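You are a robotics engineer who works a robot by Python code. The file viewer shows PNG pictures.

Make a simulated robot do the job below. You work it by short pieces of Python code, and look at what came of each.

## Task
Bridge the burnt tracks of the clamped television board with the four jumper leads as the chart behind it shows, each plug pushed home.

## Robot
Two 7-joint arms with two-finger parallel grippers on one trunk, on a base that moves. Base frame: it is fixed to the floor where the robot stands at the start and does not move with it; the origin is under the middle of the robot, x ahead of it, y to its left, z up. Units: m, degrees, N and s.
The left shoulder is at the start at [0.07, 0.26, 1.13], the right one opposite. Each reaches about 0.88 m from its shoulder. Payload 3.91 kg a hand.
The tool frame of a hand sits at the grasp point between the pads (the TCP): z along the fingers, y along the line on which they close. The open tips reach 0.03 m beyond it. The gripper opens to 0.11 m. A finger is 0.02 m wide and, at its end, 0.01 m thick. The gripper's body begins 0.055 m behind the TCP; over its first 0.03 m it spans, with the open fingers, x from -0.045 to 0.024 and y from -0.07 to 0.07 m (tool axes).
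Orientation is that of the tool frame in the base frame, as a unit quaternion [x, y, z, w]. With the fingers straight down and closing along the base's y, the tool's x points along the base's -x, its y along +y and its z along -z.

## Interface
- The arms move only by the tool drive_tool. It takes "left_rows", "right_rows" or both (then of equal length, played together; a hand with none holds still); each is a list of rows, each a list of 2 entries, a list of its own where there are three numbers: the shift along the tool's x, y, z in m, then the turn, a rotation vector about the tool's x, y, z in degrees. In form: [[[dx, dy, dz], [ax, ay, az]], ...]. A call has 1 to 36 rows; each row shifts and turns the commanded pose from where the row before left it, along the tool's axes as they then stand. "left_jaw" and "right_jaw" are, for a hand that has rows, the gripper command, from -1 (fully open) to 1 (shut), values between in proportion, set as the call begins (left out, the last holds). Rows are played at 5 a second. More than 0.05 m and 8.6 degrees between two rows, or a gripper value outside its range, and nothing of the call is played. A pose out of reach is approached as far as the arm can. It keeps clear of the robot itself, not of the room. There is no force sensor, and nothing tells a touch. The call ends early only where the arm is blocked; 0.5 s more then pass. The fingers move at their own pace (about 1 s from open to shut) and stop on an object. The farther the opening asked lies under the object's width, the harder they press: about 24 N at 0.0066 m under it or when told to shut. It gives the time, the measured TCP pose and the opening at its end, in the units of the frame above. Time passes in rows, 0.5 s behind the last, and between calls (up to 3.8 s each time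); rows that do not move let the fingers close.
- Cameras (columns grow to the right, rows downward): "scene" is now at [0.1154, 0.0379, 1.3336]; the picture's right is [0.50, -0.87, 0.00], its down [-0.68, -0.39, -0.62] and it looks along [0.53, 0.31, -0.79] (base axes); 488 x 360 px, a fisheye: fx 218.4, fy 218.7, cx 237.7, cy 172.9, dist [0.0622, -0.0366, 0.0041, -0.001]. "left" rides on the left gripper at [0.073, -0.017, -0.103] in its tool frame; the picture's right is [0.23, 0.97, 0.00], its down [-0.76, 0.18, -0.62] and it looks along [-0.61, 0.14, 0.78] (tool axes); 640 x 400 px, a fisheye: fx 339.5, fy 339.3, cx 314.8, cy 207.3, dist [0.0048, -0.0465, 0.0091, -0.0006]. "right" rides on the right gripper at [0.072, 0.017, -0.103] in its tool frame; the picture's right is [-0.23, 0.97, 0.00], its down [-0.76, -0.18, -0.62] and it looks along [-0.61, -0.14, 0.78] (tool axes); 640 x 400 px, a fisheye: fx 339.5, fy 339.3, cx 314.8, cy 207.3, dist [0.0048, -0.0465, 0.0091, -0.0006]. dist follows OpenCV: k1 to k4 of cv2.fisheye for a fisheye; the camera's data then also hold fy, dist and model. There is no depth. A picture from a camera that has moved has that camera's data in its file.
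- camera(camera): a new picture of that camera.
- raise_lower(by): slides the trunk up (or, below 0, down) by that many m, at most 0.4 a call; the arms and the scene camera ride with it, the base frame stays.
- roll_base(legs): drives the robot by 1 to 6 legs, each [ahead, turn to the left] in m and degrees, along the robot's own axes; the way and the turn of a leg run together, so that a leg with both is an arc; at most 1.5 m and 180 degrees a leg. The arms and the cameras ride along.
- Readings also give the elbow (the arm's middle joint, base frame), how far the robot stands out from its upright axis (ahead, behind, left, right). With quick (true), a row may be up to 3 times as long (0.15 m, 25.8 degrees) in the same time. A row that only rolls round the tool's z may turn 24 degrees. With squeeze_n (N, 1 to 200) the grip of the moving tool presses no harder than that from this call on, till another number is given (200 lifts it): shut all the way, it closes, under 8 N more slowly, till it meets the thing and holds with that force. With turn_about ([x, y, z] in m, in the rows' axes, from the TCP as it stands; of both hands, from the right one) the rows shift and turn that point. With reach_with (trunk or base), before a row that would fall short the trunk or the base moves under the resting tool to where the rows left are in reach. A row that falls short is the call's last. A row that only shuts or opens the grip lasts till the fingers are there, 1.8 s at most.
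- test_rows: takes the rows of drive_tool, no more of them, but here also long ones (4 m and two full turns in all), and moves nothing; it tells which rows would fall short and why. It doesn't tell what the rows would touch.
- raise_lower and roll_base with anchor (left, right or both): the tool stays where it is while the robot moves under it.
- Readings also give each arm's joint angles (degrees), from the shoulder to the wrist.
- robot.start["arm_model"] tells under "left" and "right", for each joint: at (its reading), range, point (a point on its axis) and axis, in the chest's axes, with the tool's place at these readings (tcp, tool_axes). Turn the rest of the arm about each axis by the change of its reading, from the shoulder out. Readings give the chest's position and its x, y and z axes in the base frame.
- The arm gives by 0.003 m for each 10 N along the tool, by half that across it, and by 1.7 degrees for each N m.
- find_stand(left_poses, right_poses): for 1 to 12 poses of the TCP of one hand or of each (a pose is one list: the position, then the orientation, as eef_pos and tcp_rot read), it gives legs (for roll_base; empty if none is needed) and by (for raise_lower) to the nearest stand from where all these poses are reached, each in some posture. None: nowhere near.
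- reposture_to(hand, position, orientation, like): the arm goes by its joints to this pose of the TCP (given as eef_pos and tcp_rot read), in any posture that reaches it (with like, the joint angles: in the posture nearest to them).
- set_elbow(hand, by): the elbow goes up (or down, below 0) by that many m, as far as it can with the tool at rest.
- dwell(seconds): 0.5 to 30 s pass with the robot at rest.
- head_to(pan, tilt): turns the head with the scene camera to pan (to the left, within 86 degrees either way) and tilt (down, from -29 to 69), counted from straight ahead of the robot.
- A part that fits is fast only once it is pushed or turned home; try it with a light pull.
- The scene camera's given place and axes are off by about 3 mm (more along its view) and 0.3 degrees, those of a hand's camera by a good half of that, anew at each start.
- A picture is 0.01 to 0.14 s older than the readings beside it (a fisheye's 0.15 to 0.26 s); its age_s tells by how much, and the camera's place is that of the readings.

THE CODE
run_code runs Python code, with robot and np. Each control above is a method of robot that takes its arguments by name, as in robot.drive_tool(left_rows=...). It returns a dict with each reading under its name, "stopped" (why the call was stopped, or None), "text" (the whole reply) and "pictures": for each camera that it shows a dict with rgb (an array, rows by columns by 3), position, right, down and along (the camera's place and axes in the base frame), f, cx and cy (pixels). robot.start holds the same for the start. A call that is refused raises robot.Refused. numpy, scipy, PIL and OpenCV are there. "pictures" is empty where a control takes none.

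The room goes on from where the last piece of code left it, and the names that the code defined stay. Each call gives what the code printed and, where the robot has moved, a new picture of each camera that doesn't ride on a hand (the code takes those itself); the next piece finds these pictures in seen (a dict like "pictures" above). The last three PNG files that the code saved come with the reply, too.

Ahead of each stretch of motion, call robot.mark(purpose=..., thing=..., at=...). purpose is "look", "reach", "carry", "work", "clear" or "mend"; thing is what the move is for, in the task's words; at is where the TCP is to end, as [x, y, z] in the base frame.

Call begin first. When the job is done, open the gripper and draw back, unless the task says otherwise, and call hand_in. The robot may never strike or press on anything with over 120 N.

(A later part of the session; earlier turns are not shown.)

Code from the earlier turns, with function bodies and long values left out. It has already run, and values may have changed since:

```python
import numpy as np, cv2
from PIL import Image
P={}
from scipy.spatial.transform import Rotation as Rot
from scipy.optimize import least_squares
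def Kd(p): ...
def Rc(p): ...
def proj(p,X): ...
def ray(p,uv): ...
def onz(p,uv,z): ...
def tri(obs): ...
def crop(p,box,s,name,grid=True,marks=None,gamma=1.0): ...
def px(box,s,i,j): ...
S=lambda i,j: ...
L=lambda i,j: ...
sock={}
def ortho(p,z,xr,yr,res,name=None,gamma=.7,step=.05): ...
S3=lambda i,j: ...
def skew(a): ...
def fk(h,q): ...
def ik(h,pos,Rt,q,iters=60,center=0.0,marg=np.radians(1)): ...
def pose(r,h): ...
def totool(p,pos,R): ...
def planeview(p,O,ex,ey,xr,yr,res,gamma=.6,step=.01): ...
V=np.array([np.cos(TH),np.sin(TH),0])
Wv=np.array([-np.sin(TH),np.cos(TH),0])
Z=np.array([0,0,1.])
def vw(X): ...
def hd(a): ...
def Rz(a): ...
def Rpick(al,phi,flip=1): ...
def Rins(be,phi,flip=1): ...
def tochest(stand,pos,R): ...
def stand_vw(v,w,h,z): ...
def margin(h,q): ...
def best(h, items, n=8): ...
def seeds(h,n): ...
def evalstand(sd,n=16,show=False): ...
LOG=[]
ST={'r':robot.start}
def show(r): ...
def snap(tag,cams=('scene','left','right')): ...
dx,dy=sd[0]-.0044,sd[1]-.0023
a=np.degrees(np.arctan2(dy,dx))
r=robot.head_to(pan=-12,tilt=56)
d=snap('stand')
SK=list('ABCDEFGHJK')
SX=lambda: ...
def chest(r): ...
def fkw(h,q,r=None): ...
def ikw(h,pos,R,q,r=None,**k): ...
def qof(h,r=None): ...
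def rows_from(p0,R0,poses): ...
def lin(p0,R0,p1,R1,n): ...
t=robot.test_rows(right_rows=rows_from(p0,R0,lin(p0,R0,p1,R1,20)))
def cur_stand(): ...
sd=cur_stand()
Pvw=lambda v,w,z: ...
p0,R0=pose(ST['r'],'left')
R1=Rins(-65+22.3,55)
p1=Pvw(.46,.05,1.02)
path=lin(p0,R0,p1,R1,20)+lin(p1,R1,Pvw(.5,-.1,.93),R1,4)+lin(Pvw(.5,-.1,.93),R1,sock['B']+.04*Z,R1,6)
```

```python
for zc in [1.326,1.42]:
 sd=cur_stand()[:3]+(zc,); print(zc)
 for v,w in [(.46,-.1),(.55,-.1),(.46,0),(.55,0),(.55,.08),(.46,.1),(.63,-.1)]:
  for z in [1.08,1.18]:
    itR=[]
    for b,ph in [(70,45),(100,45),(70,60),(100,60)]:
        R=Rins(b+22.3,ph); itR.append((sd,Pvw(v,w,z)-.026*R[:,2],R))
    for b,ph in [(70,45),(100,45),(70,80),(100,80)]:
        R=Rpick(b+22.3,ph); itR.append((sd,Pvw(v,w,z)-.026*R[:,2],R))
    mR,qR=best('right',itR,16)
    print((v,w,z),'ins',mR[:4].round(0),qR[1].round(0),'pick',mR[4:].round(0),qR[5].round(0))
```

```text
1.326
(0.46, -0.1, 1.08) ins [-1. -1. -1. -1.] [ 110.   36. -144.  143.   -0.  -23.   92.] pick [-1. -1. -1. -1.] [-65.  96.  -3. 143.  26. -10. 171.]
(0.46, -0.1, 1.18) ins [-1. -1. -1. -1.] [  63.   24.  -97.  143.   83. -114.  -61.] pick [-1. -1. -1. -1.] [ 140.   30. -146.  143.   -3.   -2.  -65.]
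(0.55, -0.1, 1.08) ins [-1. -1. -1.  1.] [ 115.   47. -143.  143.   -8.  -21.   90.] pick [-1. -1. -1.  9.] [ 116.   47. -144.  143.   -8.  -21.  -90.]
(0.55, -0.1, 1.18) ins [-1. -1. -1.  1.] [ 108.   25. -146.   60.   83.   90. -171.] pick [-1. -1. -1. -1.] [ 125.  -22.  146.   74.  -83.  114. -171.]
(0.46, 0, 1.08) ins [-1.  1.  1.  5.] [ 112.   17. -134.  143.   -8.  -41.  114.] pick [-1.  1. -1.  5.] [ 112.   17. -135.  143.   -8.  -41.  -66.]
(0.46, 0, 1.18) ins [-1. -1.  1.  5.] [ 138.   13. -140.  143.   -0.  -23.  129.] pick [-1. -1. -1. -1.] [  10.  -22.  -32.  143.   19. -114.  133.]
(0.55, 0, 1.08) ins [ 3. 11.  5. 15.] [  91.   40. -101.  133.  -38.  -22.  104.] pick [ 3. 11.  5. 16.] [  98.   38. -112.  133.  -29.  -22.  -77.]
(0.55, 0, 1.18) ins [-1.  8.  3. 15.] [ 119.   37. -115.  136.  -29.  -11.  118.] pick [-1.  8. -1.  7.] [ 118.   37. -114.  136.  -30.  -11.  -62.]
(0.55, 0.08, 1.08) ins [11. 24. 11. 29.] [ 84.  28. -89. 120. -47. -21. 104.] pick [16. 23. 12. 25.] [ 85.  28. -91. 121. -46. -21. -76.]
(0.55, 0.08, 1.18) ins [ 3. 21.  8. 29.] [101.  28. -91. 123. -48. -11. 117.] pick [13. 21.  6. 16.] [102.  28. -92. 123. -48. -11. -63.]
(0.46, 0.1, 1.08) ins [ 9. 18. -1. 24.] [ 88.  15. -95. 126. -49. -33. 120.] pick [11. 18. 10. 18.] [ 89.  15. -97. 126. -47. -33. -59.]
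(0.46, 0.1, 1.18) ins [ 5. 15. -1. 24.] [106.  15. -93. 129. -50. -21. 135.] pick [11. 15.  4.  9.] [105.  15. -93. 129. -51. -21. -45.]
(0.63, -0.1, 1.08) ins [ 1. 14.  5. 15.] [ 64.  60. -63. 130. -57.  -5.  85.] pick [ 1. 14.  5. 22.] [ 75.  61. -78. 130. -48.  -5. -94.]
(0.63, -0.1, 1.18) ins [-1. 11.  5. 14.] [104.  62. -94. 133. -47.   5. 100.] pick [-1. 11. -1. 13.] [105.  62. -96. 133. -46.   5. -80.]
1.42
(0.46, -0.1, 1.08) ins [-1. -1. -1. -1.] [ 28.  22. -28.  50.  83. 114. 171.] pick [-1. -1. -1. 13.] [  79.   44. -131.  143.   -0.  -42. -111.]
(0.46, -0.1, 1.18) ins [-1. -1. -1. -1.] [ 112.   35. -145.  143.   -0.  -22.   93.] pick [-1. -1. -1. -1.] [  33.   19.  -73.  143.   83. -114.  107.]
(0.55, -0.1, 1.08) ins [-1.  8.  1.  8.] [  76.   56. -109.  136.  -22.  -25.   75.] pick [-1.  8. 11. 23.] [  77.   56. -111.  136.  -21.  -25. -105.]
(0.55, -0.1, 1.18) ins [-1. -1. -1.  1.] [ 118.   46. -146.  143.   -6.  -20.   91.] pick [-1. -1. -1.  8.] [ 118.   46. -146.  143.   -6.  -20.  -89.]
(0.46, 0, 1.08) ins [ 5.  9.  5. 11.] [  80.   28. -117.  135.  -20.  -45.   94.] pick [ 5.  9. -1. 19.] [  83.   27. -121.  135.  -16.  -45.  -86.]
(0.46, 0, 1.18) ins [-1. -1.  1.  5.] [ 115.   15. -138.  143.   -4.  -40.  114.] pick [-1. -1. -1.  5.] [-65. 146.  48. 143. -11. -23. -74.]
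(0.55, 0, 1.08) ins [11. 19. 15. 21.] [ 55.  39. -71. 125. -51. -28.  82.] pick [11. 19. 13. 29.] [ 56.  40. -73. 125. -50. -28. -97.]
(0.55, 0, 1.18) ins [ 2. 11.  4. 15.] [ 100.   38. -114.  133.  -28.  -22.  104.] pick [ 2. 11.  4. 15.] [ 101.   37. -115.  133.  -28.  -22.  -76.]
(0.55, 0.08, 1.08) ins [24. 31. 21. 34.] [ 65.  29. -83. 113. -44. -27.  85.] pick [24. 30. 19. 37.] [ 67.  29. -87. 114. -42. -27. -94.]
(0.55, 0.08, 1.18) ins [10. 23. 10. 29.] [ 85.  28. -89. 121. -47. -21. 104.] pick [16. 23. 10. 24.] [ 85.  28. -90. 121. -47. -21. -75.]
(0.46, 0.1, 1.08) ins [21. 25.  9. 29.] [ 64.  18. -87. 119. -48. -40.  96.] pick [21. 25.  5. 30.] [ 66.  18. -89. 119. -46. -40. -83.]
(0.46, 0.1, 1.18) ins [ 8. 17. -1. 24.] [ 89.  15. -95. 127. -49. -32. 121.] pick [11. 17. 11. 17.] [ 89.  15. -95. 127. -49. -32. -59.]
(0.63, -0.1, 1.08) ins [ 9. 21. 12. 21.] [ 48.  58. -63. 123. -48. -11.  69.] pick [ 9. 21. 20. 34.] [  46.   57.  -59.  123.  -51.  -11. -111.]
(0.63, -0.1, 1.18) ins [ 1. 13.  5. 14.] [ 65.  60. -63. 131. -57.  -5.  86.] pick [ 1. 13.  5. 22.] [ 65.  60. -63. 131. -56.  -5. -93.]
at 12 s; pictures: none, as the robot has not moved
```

```python
def boxpts(lo,hi,st=.012):
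    g=[np.linspace(a,b,max(2,int(np.ceil((b-a)/st))+1)) for a,b in zip(lo,hi)]
    X=np.stack(np.meshgrid(*g,indexing='ij'),-1).reshape(-1,3)
    m=np.any(np.isclose(X,lo)|np.isclose(X,hi),1); return X[m]
def handpts(h,op=.03):
    sy=-1 if h=='left' else 1
    body=np.vstack([boxpts([-.045,-.062,-.085],[.024,.062,-.055]),boxpts([-.045,-.062,-.105],[.03,.062,-.085]),boxpts([-.045,-.045,-.23],[.045,.045,-.105],.02),
        boxpts([.058,sy*.02-.022,-.135],[.103,sy*.02+.022,-.09])])
    f=np.vstack([boxpts([-.01,s*op/2 if s>0 else -op/2-t,z0],[.01,op/2+t if s>0 else -op/2,z1],.007) for s in (-1,1) for t,z0,z1 in [(.01,0,.03),(.015,-.055,0)]])
    return body,f
def sdbox(X,c,ax,half):
    q=np.abs((X-c)@np.array(ax).T)-half; return np.linalg.norm(np.maximum(q,0),axis=-1)+np.minimum(q.max(-1),0)
def sdcap(X,a,b,r):
    t=np.clip((X-a)@(b-a)/((b-a)@(b-a)),0,1); return np.linalg.norm(X-a-t[...,None]*(b-a),axis=-1)-r
chBL,chBR,chTL=np.array([.527,.533,.8]),np.array([.776,.188,.8]),np.array([.633,.598,1.075])
cu=(chBR-chBL)/np.linalg.norm(chBR-chBL); cvv=chTL-chBL; cvv-=cu*(cvv@cu); chH=np.linalg.norm(cvv); cvv/=chH; cn=np.cross(cvv,cu); cn*=np.sign(cn@V)
plugged=set()
def scene_d(X):
    d={}
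    d['table']=sdbox(X,Pvw(.72,.45,.74),[V,Wv,Z],np.array([.303,.735,.06]))
    d['board']=sdbox(X,Pvw(.594,.066,.825),[V,Wv,Z],np.array([.096,.152,.031]))
    d['chart']=sdbox(X,(chBL+chBR)/2+cvv*chH/2+cn*.05,[cu,cvv,cn],np.array([.213,chH/2,.05]))
    d['wall']=np.minimum(1.0-X@V,np.maximum(.91-X@V,X@Wv+.5))
    d['rods']=sdbox(X,Pvw(.7,.45,.80),[V,Wv,Z],np.array([.24,.19,.03]))
    d['sock']=np.min([sdcap(X,sock[k]-.018*Z,sock[k]+(.035 if k in plugged else -.004)*Z,.007) for k in SK],0)
    return d
def clear(h,p,R,op=.03,fingers=True):
    b,f=handpts(h,op); X=(np.vstack([b,f]) if fingers else b)@R.T+p
    return {k:round(float(v.min()),3) for k,v in scene_d(X).items()}
def armclear(h,q,r=None):
    p,R,ps=fkw(h,q,r); out={}
    X=np.concatenate([ps[:,i]+(ps[:,j]-ps[:,i])*t for i,j in [(1,3),(3,4),(4,5)] for t in np.linspace(0,1,6)])
    return {k:round(float(v.min()-.06),3) for k,v in scene_d(X).items()}
def pathclear(h,poses,op=.03,fingers=True):
    cs=[clear(h,p,R,op,fingers) for p,R in poses]; return {k:min(c[k] for c in cs) for k in cs[0]}
def track(h,poses,q0=None,center=.004,iters=12):
    q=(qof(h) if q0 is None else q0)[None]; out=[];es=[]
    for p,R in poses:
        q,e=ikw(h,p,R,q,iters=iters,center=center); out.append(q[0]); es.append(e[0])
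    return np.array(out),np.array(es)
def sm(t): return t*t*(3-2*t)
RL0=Rins(-70+22.3,55); pL0=Pvw(.50,.22,1.05)
m,q=best('left',[(cur_stand(),pL0,RL0)],30); print(m,q.round(0)); qL0=q[0]
qs=np.array([qof('left')+(np.radians(qL0)-qof('left'))*t for t in np.linspace(0,1,11)])
p,R,ps=fkw('left',qs); print(np.c_[p,ps[:,3]].round(2)); print(pathclear('left',list(zip(p,R)),.11),armclear('left',qs))
# right hand
Gt=lambda phi,c=.0054: np.array([-.01,0,.03])+c*np.array([np.sin(np.radians(phi)),0,-np.cos(np.radians(phi))])
R1=Rpick(123,45); p1=np.array([.490,.0305,.806])-R1@Gt(45)+.06*Z
p0,R0=pose(ST['r'],'right'); path=lin(p0,R0,p1,R1,20)
qs,es=track('right',path); print(np.degrees(qs[::3]).round(0),es.max(),pathclear('right',path,.11),armclear('right',qs))
```

```text
[36.64688499] [[  93.   38. -107.   98.  -47.   24.   53.]]
[[ 0.17  0.51  1.37 -0.02  0.34  1.6 ]
 [ 0.06  0.54  1.37 -0.11  0.31  1.59]
 [-0.03  0.54  1.33 -0.19  0.3   1.55]
 [-0.07  0.54  1.26 -0.24  0.29  1.48]
 [-0.06  0.54  1.18 -0.27  0.3   1.41]
 [-0.01  0.53  1.11 -0.26  0.32  1.34]
 [ 0.08  0.51  1.06 -0.23  0.35  1.29]
 [ 0.17  0.49  1.04 -0.17  0.39  1.26]
 [ 0.26  0.45  1.04 -0.1   0.43  1.26]
 [ 0.33  0.42  1.04 -0.03  0.45  1.28]
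 [ 0.38  0.39  1.05  0.04  0.46  1.34]]
{'table': 0.188, 'board': 0.16, 'chart': 0.214, 'wall': 0.43, 'rods': 0.158, 'sock': 0.165} {'table': 0.31, 'board': 0.306, 'chart': 0.311, 'wall': 0.477, 'rods': 0.292, 'sock': 0.32}
[[ 148.    2. -121.   97.  -49.   55. -164.]
 [ 137.   13. -114.  113.  -47.   39. -141.]
 [ 127.   21. -114.  125.  -43.   23. -123.]
 [ 117.   28. -117.  135.  -38.    4. -111.]
 [ 103.   35. -122.  141.  -33.  -16. -108.]
 [  83.   45. -124.  140.  -21.  -30. -117.]
 [  59.   54. -122.  134.    0.  -33. -135.]] 1.8287729962877817e-15 {'table': 0.061, 'board': 0.049, 'chart': 0.266, 'wall': 0.297, 'rods': 0.361, 'sock': 0.084} {'table': 0.164, 'board': 0.215, 'chart': 0.324, 'wall': 0.127, 'rods': 0.524, 'sock': 0.249}
at 12 s; pictures: none, as the robot has not moved
```

```python
def ang(Ra,Rb): return np.degrees(np.linalg.norm(Rot.from_matrix(Ra.T@Rb).as_rotvec()))
def at(path,u):
    i=min(int(u),len(path)-2); t=u-i; (pa,Ra),(pb,Rb)=path[i],path[i+1]
    return pa+(pb-pa)*t, Ra@Rot.from_rotvec(Rot.from_matrix(Ra.T@Rb).as_rotvec()*t).as_matrix()
def retime(paths,v=.035,w=7.8,ramp=3,n=None):
    # paths: dict hand-> dense poses (equal length, incl. start)
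    L=len(next(iter(paths.values()))); c=np.zeros(L-1)
    for P_ in paths.values():
        c=np.maximum(c,[max(np.linalg.norm(b[0]-a[0])/v,ang(a[1],b[1])/w,1e-6) for a,b in zip(P_[:-1],P_[1:])])
    S=np.r_[0,np.cumsum(c)]; N=n or max(2,int(np.ceil(S[-1]+ramp)))
    t=np.arange(N)+.5; sp=np.minimum(1,np.minimum(t,N-t)/max(ramp,.5)); sp=np.sin(sp*np.pi/2)**2; s=np.cumsum(sp)/sp.sum()*S[-1]
    u=np.interp(s,S,np.arange(L)); return {h:[at(P_,x) for x in u] for h,P_ in paths.items()}
def bez(pts,n=60):
    pts=np.array(pts,float); out=[]
    for t in np.linspace(0,1,n+1):
        q=pts.copy()
        while len(q)>1: q=q[:-1]*(1-t)+q[1:]*t
        out.append(q[0])
    return np.array(out)
def slerp(R0,R1,t): return R0@Rot.from_rotvec(Rot.from_matrix(R0.T@R1).as_rotvec()*t).as_matrix()
def curve(p0,R0,p1,R1,ctrl=(),r0=0,r1=1,n=60):
    ps=bez([p0,*ctrl,p1],n); return [(p,slerp(R0,R1,float(np.clip((t-r0)/(r1-r0),0,1)))) for p,t in zip(ps,np.linspace(0,1,n+1))]
def jaw(w): return float(np.clip(1-2*w/.11,-1,1))
def cur(h): return pose(ST['r'],h)
def mkrows(T): return {h+'_rows':rows_from(*cur(h),P_) for h,P_ in T.items()}
def test(T): return robot.test_rows(**mkrows(T))['text']
def go(T,**kw):
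    rows=mkrows(T); t=robot.test_rows(**rows)['text']
    if 'every row is in reach' not in t: print('NOT RUN',t); return None
    r=robot.drive_tool(**rows,**kw); ST['r']=r; show(r)
    for h,P_ in T.items():
        p,R=cur(h); print('  err',h,((p-P_[-1][0])*1000).round(1),np.degrees(Rot.from_matrix(R@P_[-1][1].T).as_rotvec()).round(2))
    return r
robot.mark(purpose='reach',thing='second plug of the yellow jumper lead',at=[float(x) for x in pL0])
try:
    r=robot.reposture_to(hand='left',position=[float(x) for x in pL0],orientation=[float(x) for x in Rot.from_matrix(RL0).as_quat()],like=[float(x) for x in qL0]); ST['r']=r; show(r)
except robot.Refused as e: print('refused',e)
p0,R0=cur('right')
T=retime({'right':curve(p0,R0,p1,R1,[np.array([.52,.17,1.03]),p1+np.array([.01,.03,.09])],0,.9)},v=.04)
qs,es=track('right',T['right']); print(len(qs),np.degrees(qs[::3]).round(0),es.max(),pathclear('right',T['right'],.06),armclear('right',qs)); print(test(T))
robot.mark(purpose='reach',thing='first plug of the yellow jumper lead',at=[float(x) for x in p1-.06*Z])
r=go(T,right_jaw=jaw(.034))
d=snap('y pre')
Image.fromarray(d['right']['rgb']).resize((1280,800),Image.LANCZOS).save('r.png'); Image.fromarray(d['left']['rgb']).resize((1280,800),Image.LANCZOS).save('l.png')
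```

```text
t 17.2 stopped None base [0.206, -0.1239, 54.7] chest [0.2073, -0.1236, 1.3301]
  left [0.3795, 0.3926, 1.0491] [0.385, 0.872, -0.123, 0.276] 0.11 [91.0, 38.7, -103.9, 97.5, -50.1, 22.6, 51.5]
  right [0.4871, 0.2379, 1.369] [-0.46, 0.888, 0.0, 0.0] 0.1096 [150.7, -2.0, -124.0, 92.3, -49.3, 59.2, -172.3]
20 [[ 151.   -2. -125.   93.  -47.   59. -171.]
 [ 139.    7. -120.  108.  -45.   42. -152.]
 [ 124.   17. -121.  122.  -41.   19. -133.]
 [ 109.   27. -125.  131.  -35.   -3. -122.]
 [  93.   39. -128.  136.  -25.  -21. -120.]
 [  72.   50. -127.  136.   -7.  -31. -128.]
 [  54.   54. -124.  131.   11.  -31. -139.]] 1.6772085340081997e-15 {'table': 0.061, 'board': 0.054, 'chart': 0.27, 'wall': 0.284, 'rods': 0.355, 'sock': 0.093} {'table': 0.164, 'board': 0.215, 'chart': 0.305, 'wall': 0.127, 'rods': 0.501, 'sock': 0.249}
every row is in reach
t 21.5 stopped None base [0.206, -0.1239, 54.7] chest [0.2087, -0.1246, 1.3268]
  left [0.3798, 0.393, 1.0495] [0.384, 0.872, -0.122, 0.276] 0.11 [91.4, 38.8, -103.7, 97.6, -50.3, 22.8, 51.7]
  right [0.4962, 0.0171, 0.8876] [0.441, 0.812, 0.182, -0.336] 0.0336 [51.0, 54.9, -120.3, 131.4, 8.4, -31.7, -138.9]
  err right [-1.5 -1.5 -1.3] [-0.08  0.    0.01]
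at 22 s; pictures: scene, r.png, l.png
```

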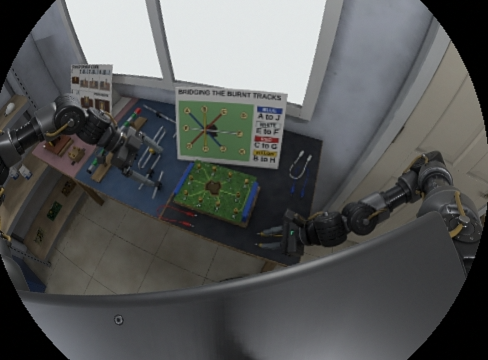

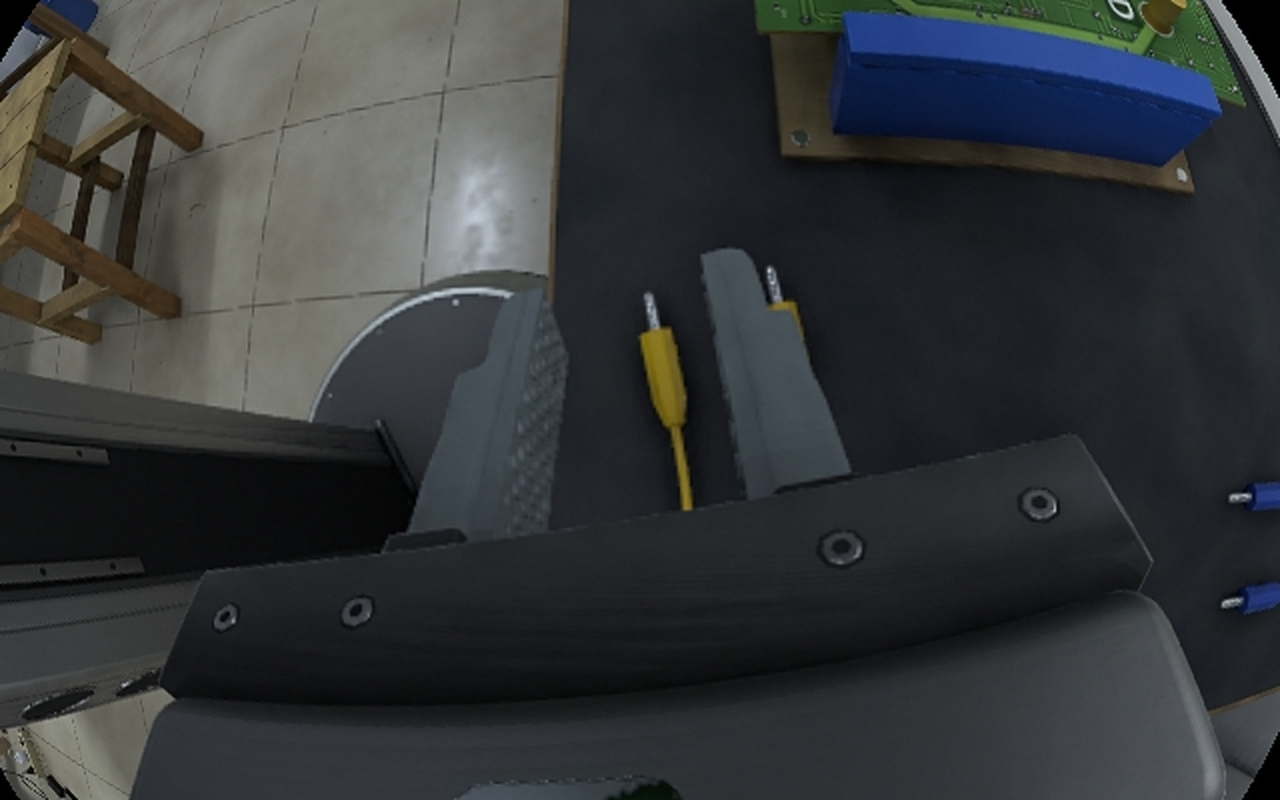

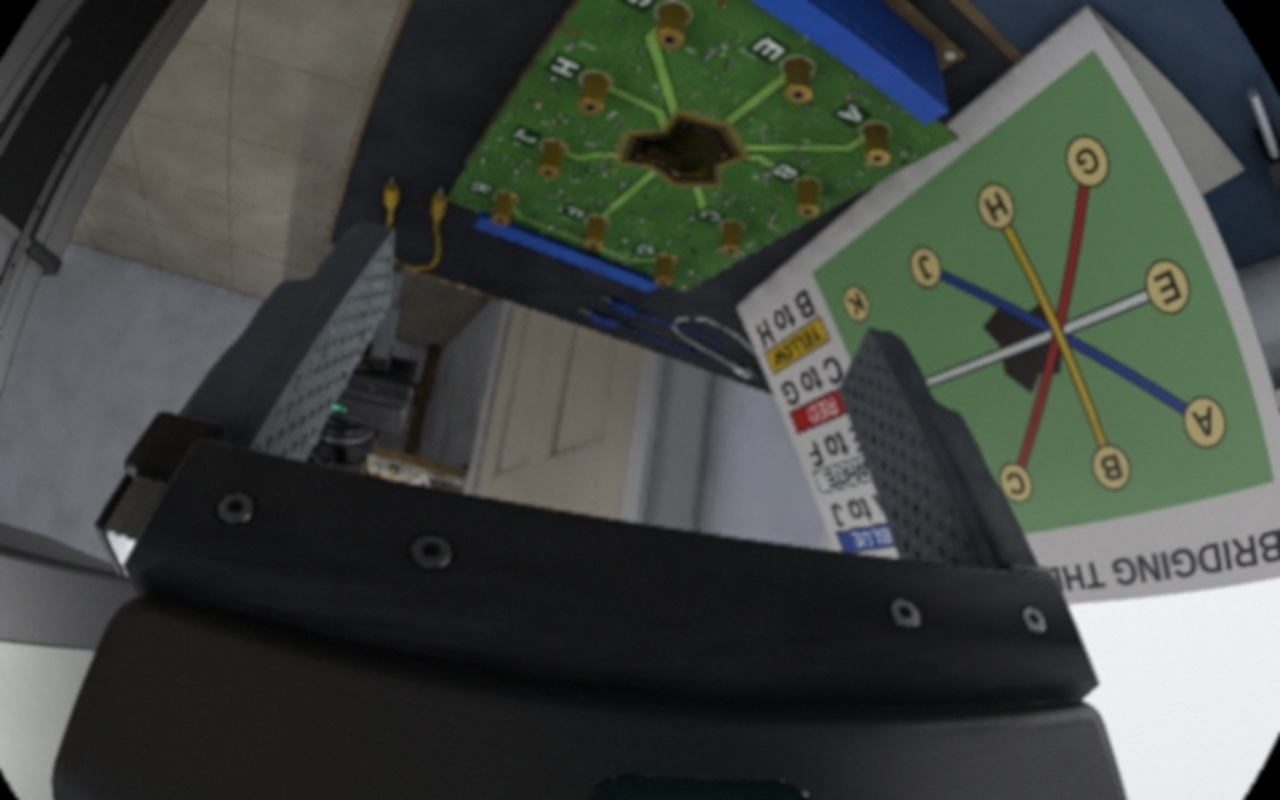

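```python
for dd in LOG:
    for h in ['left','right']:
        pt=totool(dd[h],*pose(dd['r'],h)); print(dd['tag'],h,pt['position'].round(4),pt['right'].round(4),pt['along'].round(4))
print(d['r']['right_eef_pos'],d['r']['clock'])
crop(d['right'],(295,115,425,235),10,'r.png',gamma=.75)
crop(d['left'],(180,0,490,150),4,'l.png',marks=proj(d['left'],SX()),gamma=.75)
```

```text
start left [ 0.0728 -0.0165 -0.1036] [ 0.2276  0.9738 -0.0013] [-0.6081  0.1433  0.7808]
start right [ 0.0724  0.016  -0.103 ] [-0.2269  0.9739 -0.0014] [-0.6069 -0.1402  0.7824]
stand left [ 0.0706 -0.0156 -0.1034] [0.2261 0.9741 0.0021] [-0.6059  0.139   0.7833]
stand right [ 0.0729  0.0182 -0.1035] [-0.229   0.9734 -0.0015] [-0.6063 -0.1415  0.7825]
y pre left [ 0.0722 -0.0172 -0.105 ] [ 2.247e-01  9.745e-01 -4.000e-04] [-0.6063  0.1401  0.7828]
y pre right [ 0.074   0.0176 -0.104 ] [-0.2292  0.9733 -0.0012] [-0.6076 -0.1421  0.7814]
[0.4962, 0.0171, 0.8876] 21.5
at 22 s; pictures: r.png, l.png
```

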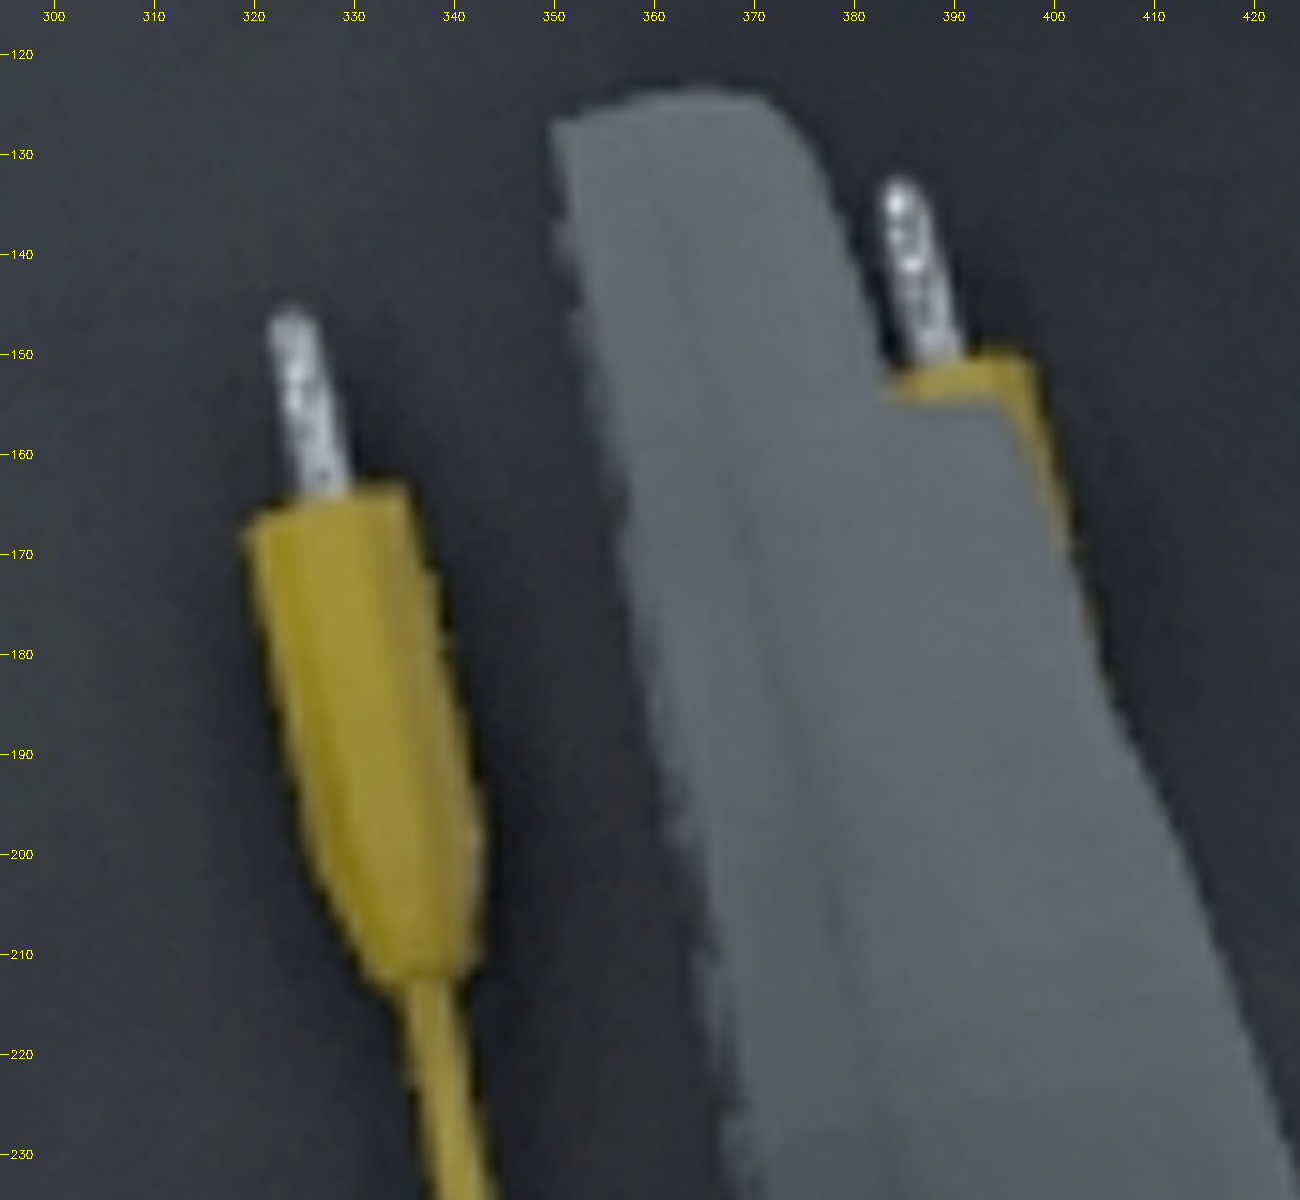

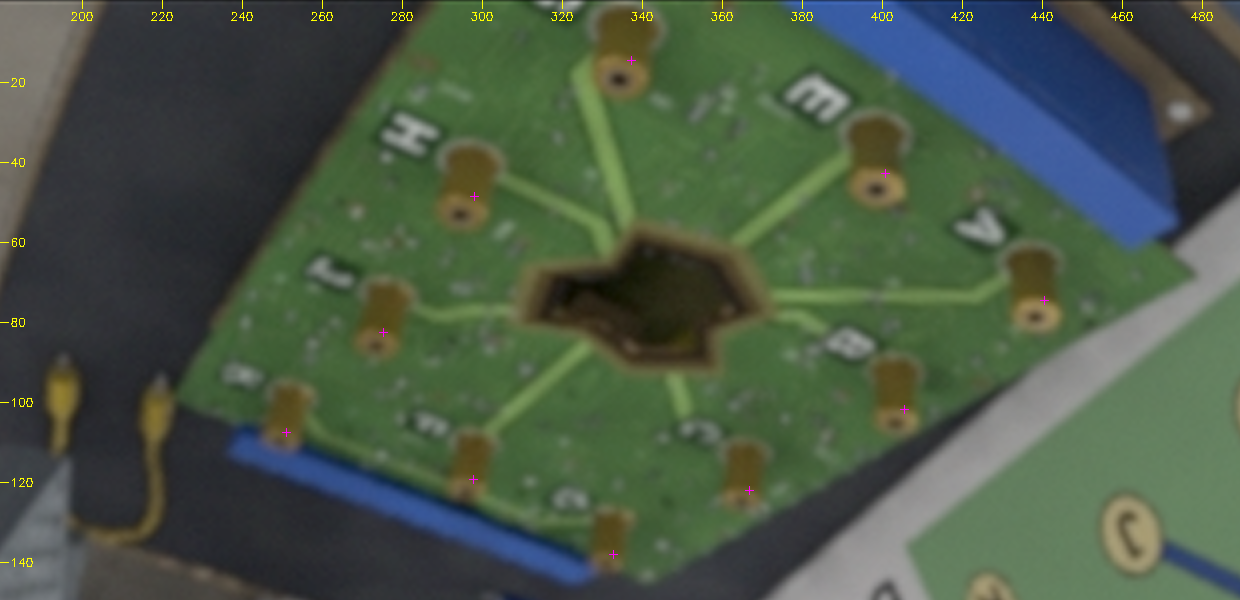

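```python
ims=[]
a=LOG[0]; b=LOG[1]
ims=[crop(b['left'],(165,100,215,160),10,None,gamma=.6),crop(b['left'],(405,150,455,210),10,None,gamma=.6)]
Image.fromarray(np.hstack(ims)).save('l.png')
ims=[crop(a['right'],(175,150,225,210),10,None,gamma=.6),crop(LOG[1]['right'],(420,100,470,160),10,None,gamma=.6)]
Image.fromarray(np.hstack(ims)).save('r.png')
def findsock(p,X,search=.006,res=.0002,ret=False):
    n=int((search+.008)/res); g=np.arange(-n,n+1)*res; XX,YY=np.meshgrid(g,g)
    pts=X+np.stack([XX.ravel(),YY.ravel(),0*XX.ravel()],1); uv=proj(p,pts).reshape(XX.shape+(2,)).astype(np.float32)
    H,W_=p['rgb'].shape[:2]; c=proj(p,X)[0]
    if not(4<c[0]<W_-4 and 4<c[1]<H-4): return None
    im=cv2.remap(p['rgb'].astype(np.float32),uv[...,0],uv[...,1],cv2.INTER_CUBIC,borderMode=cv2.BORDER_REPLICATE)
    f=im[...,0]
    m=int(.0048/res); t=np.arange(-m,m+1)*res; rr=np.hypot(*np.meshgrid(t,t))
    a_=(rr<.002)*1.; b_=((rr>.003)&(rr<.0046))*1.; T=(b_/b_.sum()-a_/a_.sum()).astype(np.float32)
    s=cv2.filter2D(f,-1,T); s[np.hypot(XX,YY)>search]=-1e3
    i,j=np.unravel_index(s.argmax(),s.shape)
    di=.5*(s[i-1,j]-s[i+1,j])/(s[i-1,j]-2*s[i,j]+s[i+1,j]); dj=.5*(s[i,j-1]-s[i,j+1])/(s[i,j-1]-2*s[i,j]+s[i,j+1])
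    Xn=X+np.array([g[j]+dj*res,g[i]+di*res,0]); out=(proj(p,Xn)[0],float(s[i,j]))
    if ret:
        v=np.clip(255*(np.clip(im,0,255)/255)**.7,0,255).astype(np.uint8); cv2.drawMarker(v,(j,i),(255,0,255),cv2.MARKER_CROSS,7,1); return out+(v,)
    return out
rowsim=[]; OBS=[]
for i,h in [(0,'left'),(0,'right'),(1,'left'),(1,'right'),(2,'left')]:
    row=[]
    for k in SK:
        o=findsock(LOG[i][h],sock[k],ret=True)
        if o is None: row.append(np.zeros((141,141,3),np.uint8)); continue
        v=cv2.resize(o[2],(141,141)); cv2.putText(v,'%d%s %s %d'%(i,h[0],k,o[1]),(2,12),0,.45,(255,255,0),1); row.append(v); OBS.append((i,h,k,o[0],o[1]))
    rowsim.append(np.hstack(row))
Image.fromarray(np.vstack(rowsim)).save('s.png')
```

```text
at 22 s; pictures: l.png, r.png, s.png
```

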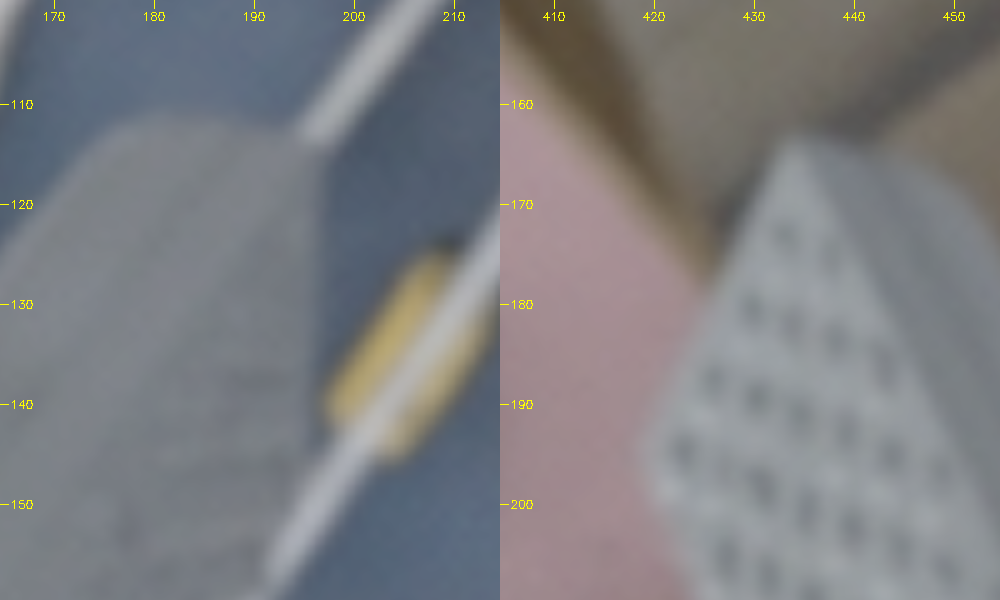

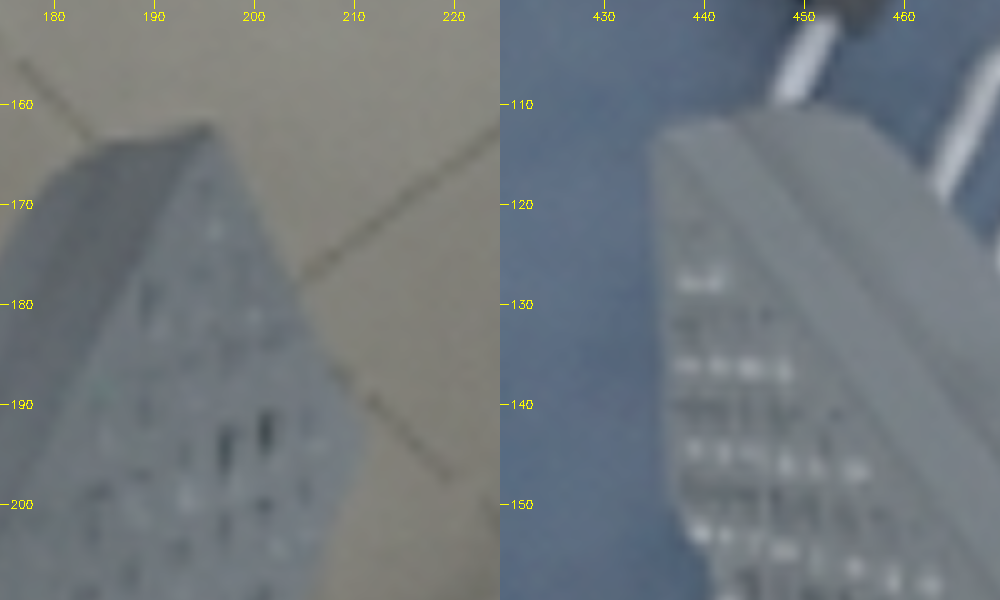

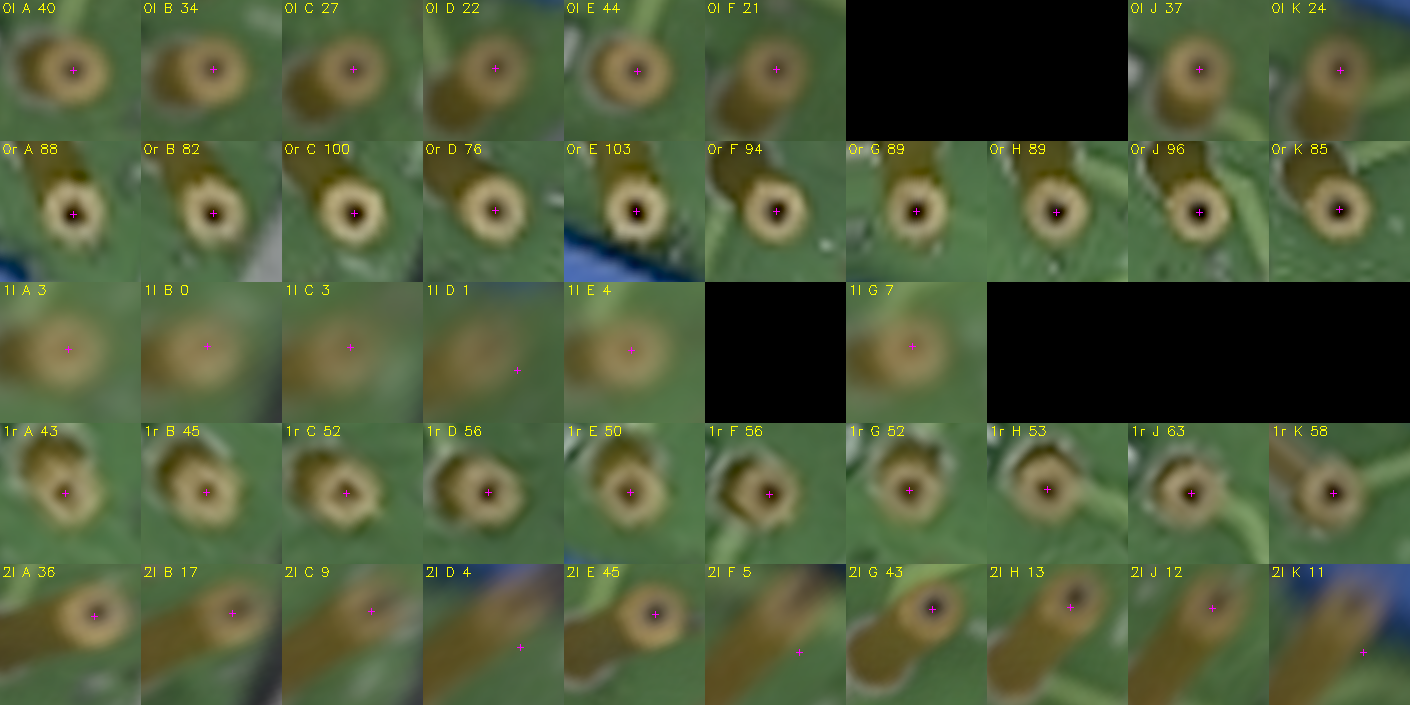

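```python
# nominal mount (mean over snapshots), so that the hand pose can be had from the camera's data
def meanmount(h):
    ps=[];Rs=[]
    for dd in LOG:
        if h in dd:
            p,R=pose(dd['r'],h); ps.append(R.T@(dd[h]['position']-p)); Rs.append(R.T@Rc(dd[h]))
    return np.mean(ps,0),Rot.from_matrix(Rs).mean().as_matrix(),np.std(ps,0)
MN={}
for h,s in [('left',-1),('right',1)]:
    m=meanmount(h); print(h,m[0].round(4),m[2].round(4),m[1].T.round(4).tolist())
    MN[h]=(np.array([.073 if h=='left' else .0724,s*.017,-.1033]),m[1])
def mkcam(p,pos,R):
    q=dict(p); q['position']=pos; q['right'],q['down'],q['along']=R.T; return q
def handpose(dd,h):
    R=Rc(dd[h])@MN[h][1].T; return dd[h]['position']-R@MN[h][0],R
CAL={h:np.zeros(6) for h in ['left','right']}
def camtool(h,c=None):
    c=CAL[h] if c is None else c
    return mkcam(P[h],MN[h][0]+c[:3],Rot.from_rotvec(c[3:]).as_matrix()@MN[h][1])
def camw(dd,h,c=None,e=None):
    p,R=handpose(dd,h); t=camtool(h,c)
    if e is not None: p=p+e[:3]; R=Rot.from_rotvec(e[3:]).as_matrix()@R
    return mkcam(dd[h],p+R@t['position'],R@Rc(t))
OBS=[o for o in OBS if not(o[0]==2) and o[4]>15]
sh=np.array([.004,-.004,0])
for k in 'AEGHJB':
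    o=findsock(LOG[2]['left'],sock[k]+sh,search=.004); OBS.append((2,'left',k,o[0],o[1])); print(k,o)
FING=[('left',.11,-1,1,(196.8,113.5)),('left',.11,-1,-1,(195.4,149.8)),('left',.11,1,1,(433.6,163.2)),('left',.11,1,-1,(418.3,194.5)),
('right',.1096,-1,1,(196,162)),('right',.1096,-1,-1,(211.7,193)),('right',.1096,1,1,(434.6,113.2)),('right',.1096,1,-1,(436.8,150.5)),('right',.0336,1,1,(349.8,126.8))]
def BA(sig_p=.0003,sig_r=.0005,verbose=True,extra=None):
    views=sorted({(o[0],o[1]) for o in OBS}); vi={v:i for i,v in enumerate(views)}
    def unpack(x):
        cal={'left':x[0:6],'right':x[6:12]}; S_=np.c_[x[12:32].reshape(10,2),np.full(10,x[32])]; return cal,S_,x[33:36],x[36:39],x[39:].reshape(-1,6)
    def f(x,parts=False):
        cal,S_,fg,od,E=unpack(x); r1=[]
        cams={}
        for v in views:
            c=camw(LOG[v[0]],v[1],cal[v[1]],E[vi[v]])
            if v[0]==0:
                M=Rz(np.degrees(od[2])); c=mkcam(c,M@c['position']+np.array([od[0],od[1],0]),M@Rc(c))
            cams[v]=proj(c,S_)
        r1=np.array([(cams[(o[0],o[1])][SK.index(o[2])]-o[3]) for o in OBS]); w=np.array([1/(.15 if o[4]>40 else .35) for o in OBS])
        r2=np.array([proj(camtool(h,cal[h]),[sx*fg[0],sy*(op/2+fg[2]),fg[1]])[0]-uv for h,op,sy,sx,uv in FING])
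        pri=np.r_[np.concatenate([np.r_[c[:3]/.0018,c[3:]/.003] for c in cal.values()]),(fg-[.01,.03,0])/[.0006,.0007,.0005],od/[.002,.002,.002],(E/np.array([sig_p]*3+[sig_r]*3)).ravel()]
        if parts: return r1,r2
        return np.r_[(r1*w[:,None]).ravel(),r2.ravel()/.7,pri]
    x0=np.r_[CAL['left'],CAL['right'],SX()[:,:2].ravel(),SX()[:,2].mean(),.01,.03,0,0,0,0,np.zeros(6*len(views))]
    s=least_squares(f,x0,x_scale=.001,loss='soft_l1',f_scale=2); cal,S_,fg,od,E=unpack(s.x); r1,r2=f(s.x,True)
    if verbose:
        print('cost',s.cost,'rms',r1.std(),'fing',r2.round(1).tolist(),fg.round(4),'odo',od.round(4))
        for h in cal: print(h,(cal[h][:3]*1000).round(2),np.degrees(cal[h][3:]).round(2))
        for v,e in zip(views,E): print(v,(e[:3]*1000).round(2),np.degrees(e[3:]).round(3),'rms',r1[[i for i,o in enumerate(OBS) if (o[0],o[1])==v]].std().round(2))
        print(((S_-SX())*1000).round(1).tolist(),S_[0])
    return cal,S_,dict(zip(views,E))
cal,S_,E=BA(); cal2,S2,E2=BA(.001,.002)
```

```text
left [ 0.0719 -0.0164 -0.104 ] [0.0009 0.0007 0.0007] [[0.2261, 0.9741, 0.0001], [-0.762, 0.1769, -0.6229], [-0.6068, 0.1408, 0.7823]]
right [ 0.0731  0.0173 -0.1035] [0.0007 0.0009 0.0004] [[-0.2284, 0.9736, -0.0014], [-0.7612, -0.1795, -0.6232], [-0.6069, -0.1413, 0.7821]]
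A (array([438.46281345,  78.73712152]), 40.26369094848633)
E (array([398.73348567,  46.90160373]), 45.52300262451172)
G (array([334.36828992,  19.34441454]), 44.2213134765625)
H (array([294.73121399,  53.17492932]), 30.20734977722168)
J (array([273.63272051,  85.9689392 ]), 17.053239822387695)
B (array([403.5066601 , 105.33790153]), 22.39699935913086)
cost 10.926143681074524 rms 0.06916719961295696 fing [[0.4, -0.0], [-0.4, 0.7], [0.1, 0.0], [0.3, -0.0], [0.5, -0.0], [-0.0, 0.5], [-0.3, -0.5], [-0.6, -0.6], [0.2, 0.4]] [0.0096 0.0299 0.0009] odo [ 0.0002  0.0002 -0.0006]
left [ 1.26 -0.53 -1.77] [ 0.16  0.13 -0.14]
right [ 1.58 -0.08 -0.62] [ 0.03 -0.06 -0.09]
(0, 'left') [-0.02 -0.17 -0.06] [-0.005  0.001 -0.008] rms 0.08
(0, 'right') [0.02 0.18 0.14] [ 0.009 -0.002  0.005] rms 0.05
(1, 'right') [ 0.07 -0.08  0.05] [-0.004 -0.005 -0.007] rms 0.05
(2, 'left') [-0.08  0.08 -0.13] [-0.001  0.005  0.009] rms 0.09
[[-1.7, -1.7, 3.1], [-1.9, -1.6, 3.1], [-2.2, -1.3, 3.5], [-1.9, -1.3, 3.2], [-1.3, -1.7, 2.6], [-1.8, -1.0, 3.4], [-1.6, -2.3, 3.4], [-2.2, -2.5, 4.4], [-1.7, -1.3, 3.4], [-1.7, -1.2, 3.1]] [0.53979772 0.39497267 0.87066918]
cost 7.592777639998975 rms 0.05010879551759232 fing [[0.3, -0.0], [-0.4, 0.6], [0.1, -0.1], [0.2, -0.2], [0.5, -0.1], [-0.0, 0.5], [-0.0, -0.5], [-0.3, -0.6], [-0.2, 0.5]] [0.0095 0.0299 0.0005] odo [ 0.0003  0.0001 -0.0004]
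left [ 0.94 -0.52 -0.73] [ 0.1   0.04 -0.14]
right [ 0.91 -0.19  0.49] [ 0.07 -0.03 -0.09]
(0, 'left') [-0.13 -0.67 -0.22] [-0.03   0.014 -0.038] rms 0.06
(0, 'right') [0.19 0.68 0.65] [ 0.012 -0.018  0.003] rms 0.04
(1, 'right') [ 0.12 -0.23  0.24] [ 0.001 -0.005 -0.029] rms 0.04
(2, 'left') [-0.18  0.22 -0.68] [-0.009  0.023  0.052] rms 0.06
[[-1.1, -2.0, 2.6], [-1.4, -1.9, 2.6], [-1.7, -1.5, 3.0], [-1.4, -1.4, 2.7], [-0.7, -2.0, 2.1], [-1.3, -1.1, 2.9], [-0.9, -2.6, 2.9], [-1.5, -2.7, 3.9], [-1.1, -1.4, 2.9], [-1.1, -1.2, 2.6]] [0.54036319 0.3946501  0.87017087]
at 22 s; pictures: none, as the robot has not moved
```

```python
CAL.update(cal); sock={k:S_[i] for i,k in enumerate(SK)}
C=lambda i,h: camw(LOG[i],h)
crop(LOG[0]['right'],(335,25,400,85),14,'r.png',gamma=.75)
crop(LOG[0]['left'],(65,0,115,45),14,'l.png',gamma=.75)
crop(LOG[2]['left'],(180,80,235,125),14,'s.png',gamma=.75)
```

```text
at 22 s; pictures: r.png, l.png, s.png
```

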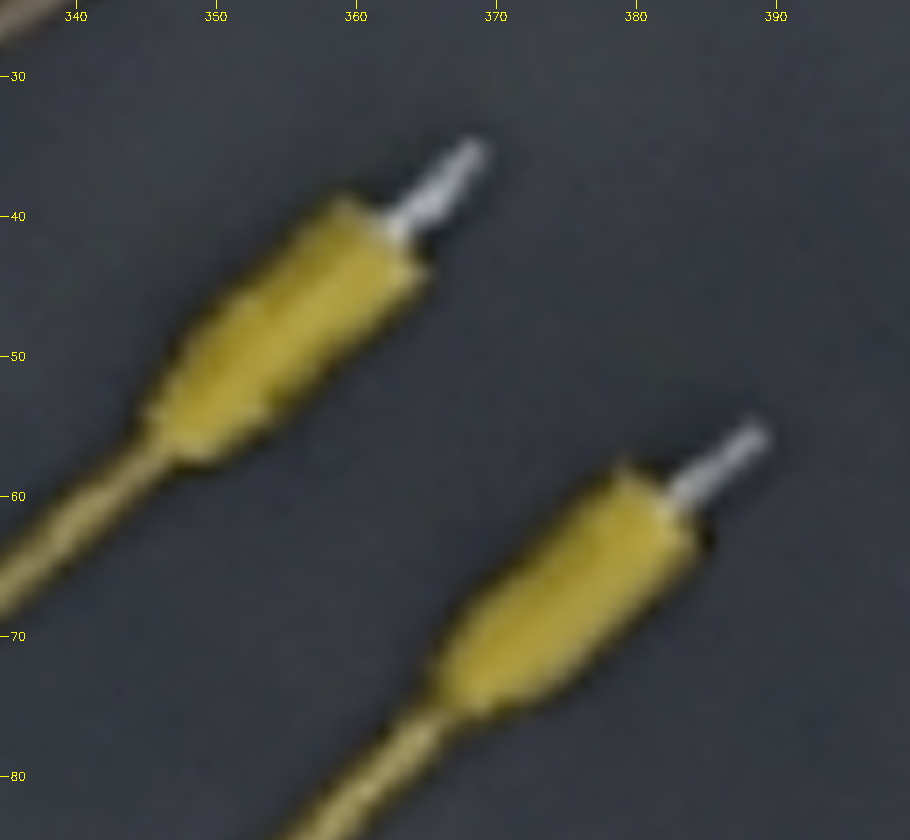

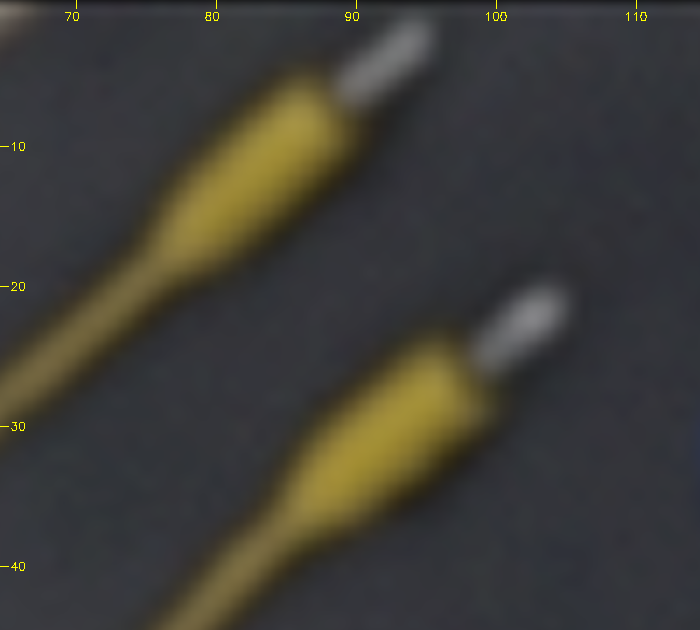

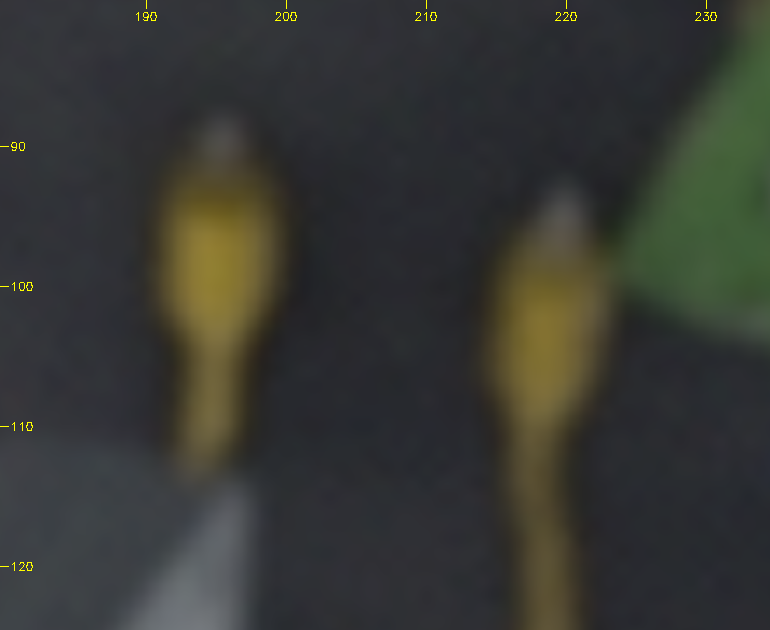

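```python
pts={'y1tip':[(C(0,'right'),(368.9,34.7)),(C(0,'left'),(95.0,1.2)),(C(2,'right'),(323.6,145.2)),(C(2,'left'),(195.6,88.0))],
'y1sh':[(C(0,'right'),(362.3,41.4)),(C(0,'left'),(88.7,7.0)),(C(2,'right'),(327.2,165.0))],
'y1rear':[(C(0,'right'),(346.6,56.3)),(C(0,'left'),(76.7,17.7)),(C(2,'right'),(337.0,213.3))],
'y2tip':[(C(0,'right'),(389.2,55.3)),(C(0,'left'),(104.6,20.6)),(C(2,'right'),(384.3,132.0)),(C(2,'left'),(220,92.6))],
'y2sh':[(C(0,'right'),(382.3,60.7)),(C(0,'left'),(98.2,26.0)),(C(2,'right'),(388.8,151.5))]}
Y={}
for k,o in pts.items():
    Y[k],e=tri(o); print(k,Y[k].round(4),e)
a=Y['y1tip']-Y['y1rear']; print(np.linalg.norm(a),np.linalg.norm(Y['y1tip']-Y['y1sh']),np.degrees(np.arctan2(a[1],a[0])),np.degrees(np.arcsin(a[2]/np.linalg.norm(a))))
# bench height from its front edge and from the cable
e0=[(C(0,'right'),(262.3,76.3)),(C(0,'left'),(33.6,25.0))]; print('corner',*tri(e0))
c2=C(2,'right'); print('width',np.linalg.norm(np.diff(onz(c2,[(319.2,168),(335.3,163.2)],Y['y1sh'][2]),axis=0)),np.linalg.norm(np.diff(onz(c2,[(324.8,196.5),(342.8,193.3)],Y['y1sh'][2]),axis=0)),'pin',np.linalg.norm(np.diff(onz(c2,[(323.2,157),(328.7,156)],Y['y1sh'][2]),axis=0)))
print(onz(c2,[(334.3,198.5)],Y['y1sh'][2])-Y['y1sh'])
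crop(LOG[0]['right'],(250,40,370,130),9,'r.png',gamma=.75)
crop(LOG[0]['left'],(25,0,105,80),12,'l.png',gamma=.75)
```

```text
y1tip [0.4718 0.0535 0.8063] [-0.1 -0.   0.1  0.5 -0.3 -0.   0.5  0. ]
y1sh [0.4796 0.0422 0.808 ] [-0.4  0.2  0.1 -0.1  0.  -0.2]
y1rear [0.4971 0.0167 0.8071] [-0.6  0.3  0.2  0.1  0.  -0.3]
y2tip [0.5048 0.0763 0.8058] [-0.4 -1.   0.2  0.3 -0.1  0.   0.8  0.8]
y2sh [0.5122 0.0649 0.8078] [-0.4  0.2  0.  -0.3  0.1 -0.1]
0.04466495777064033 0.01385169261608843 124.55660264801057 -1.014299611703858
corner [ 0.50110483 -0.10477194  0.79982218] [ 0.1  0.7 -0.  -0.9]
width 0.010579713437211558 0.011352119560199731 pin 0.003545467149916103
[[ 0.01248694 -0.01791361  0.        ]]
at 22 s; pictures: r.png, l.png
```

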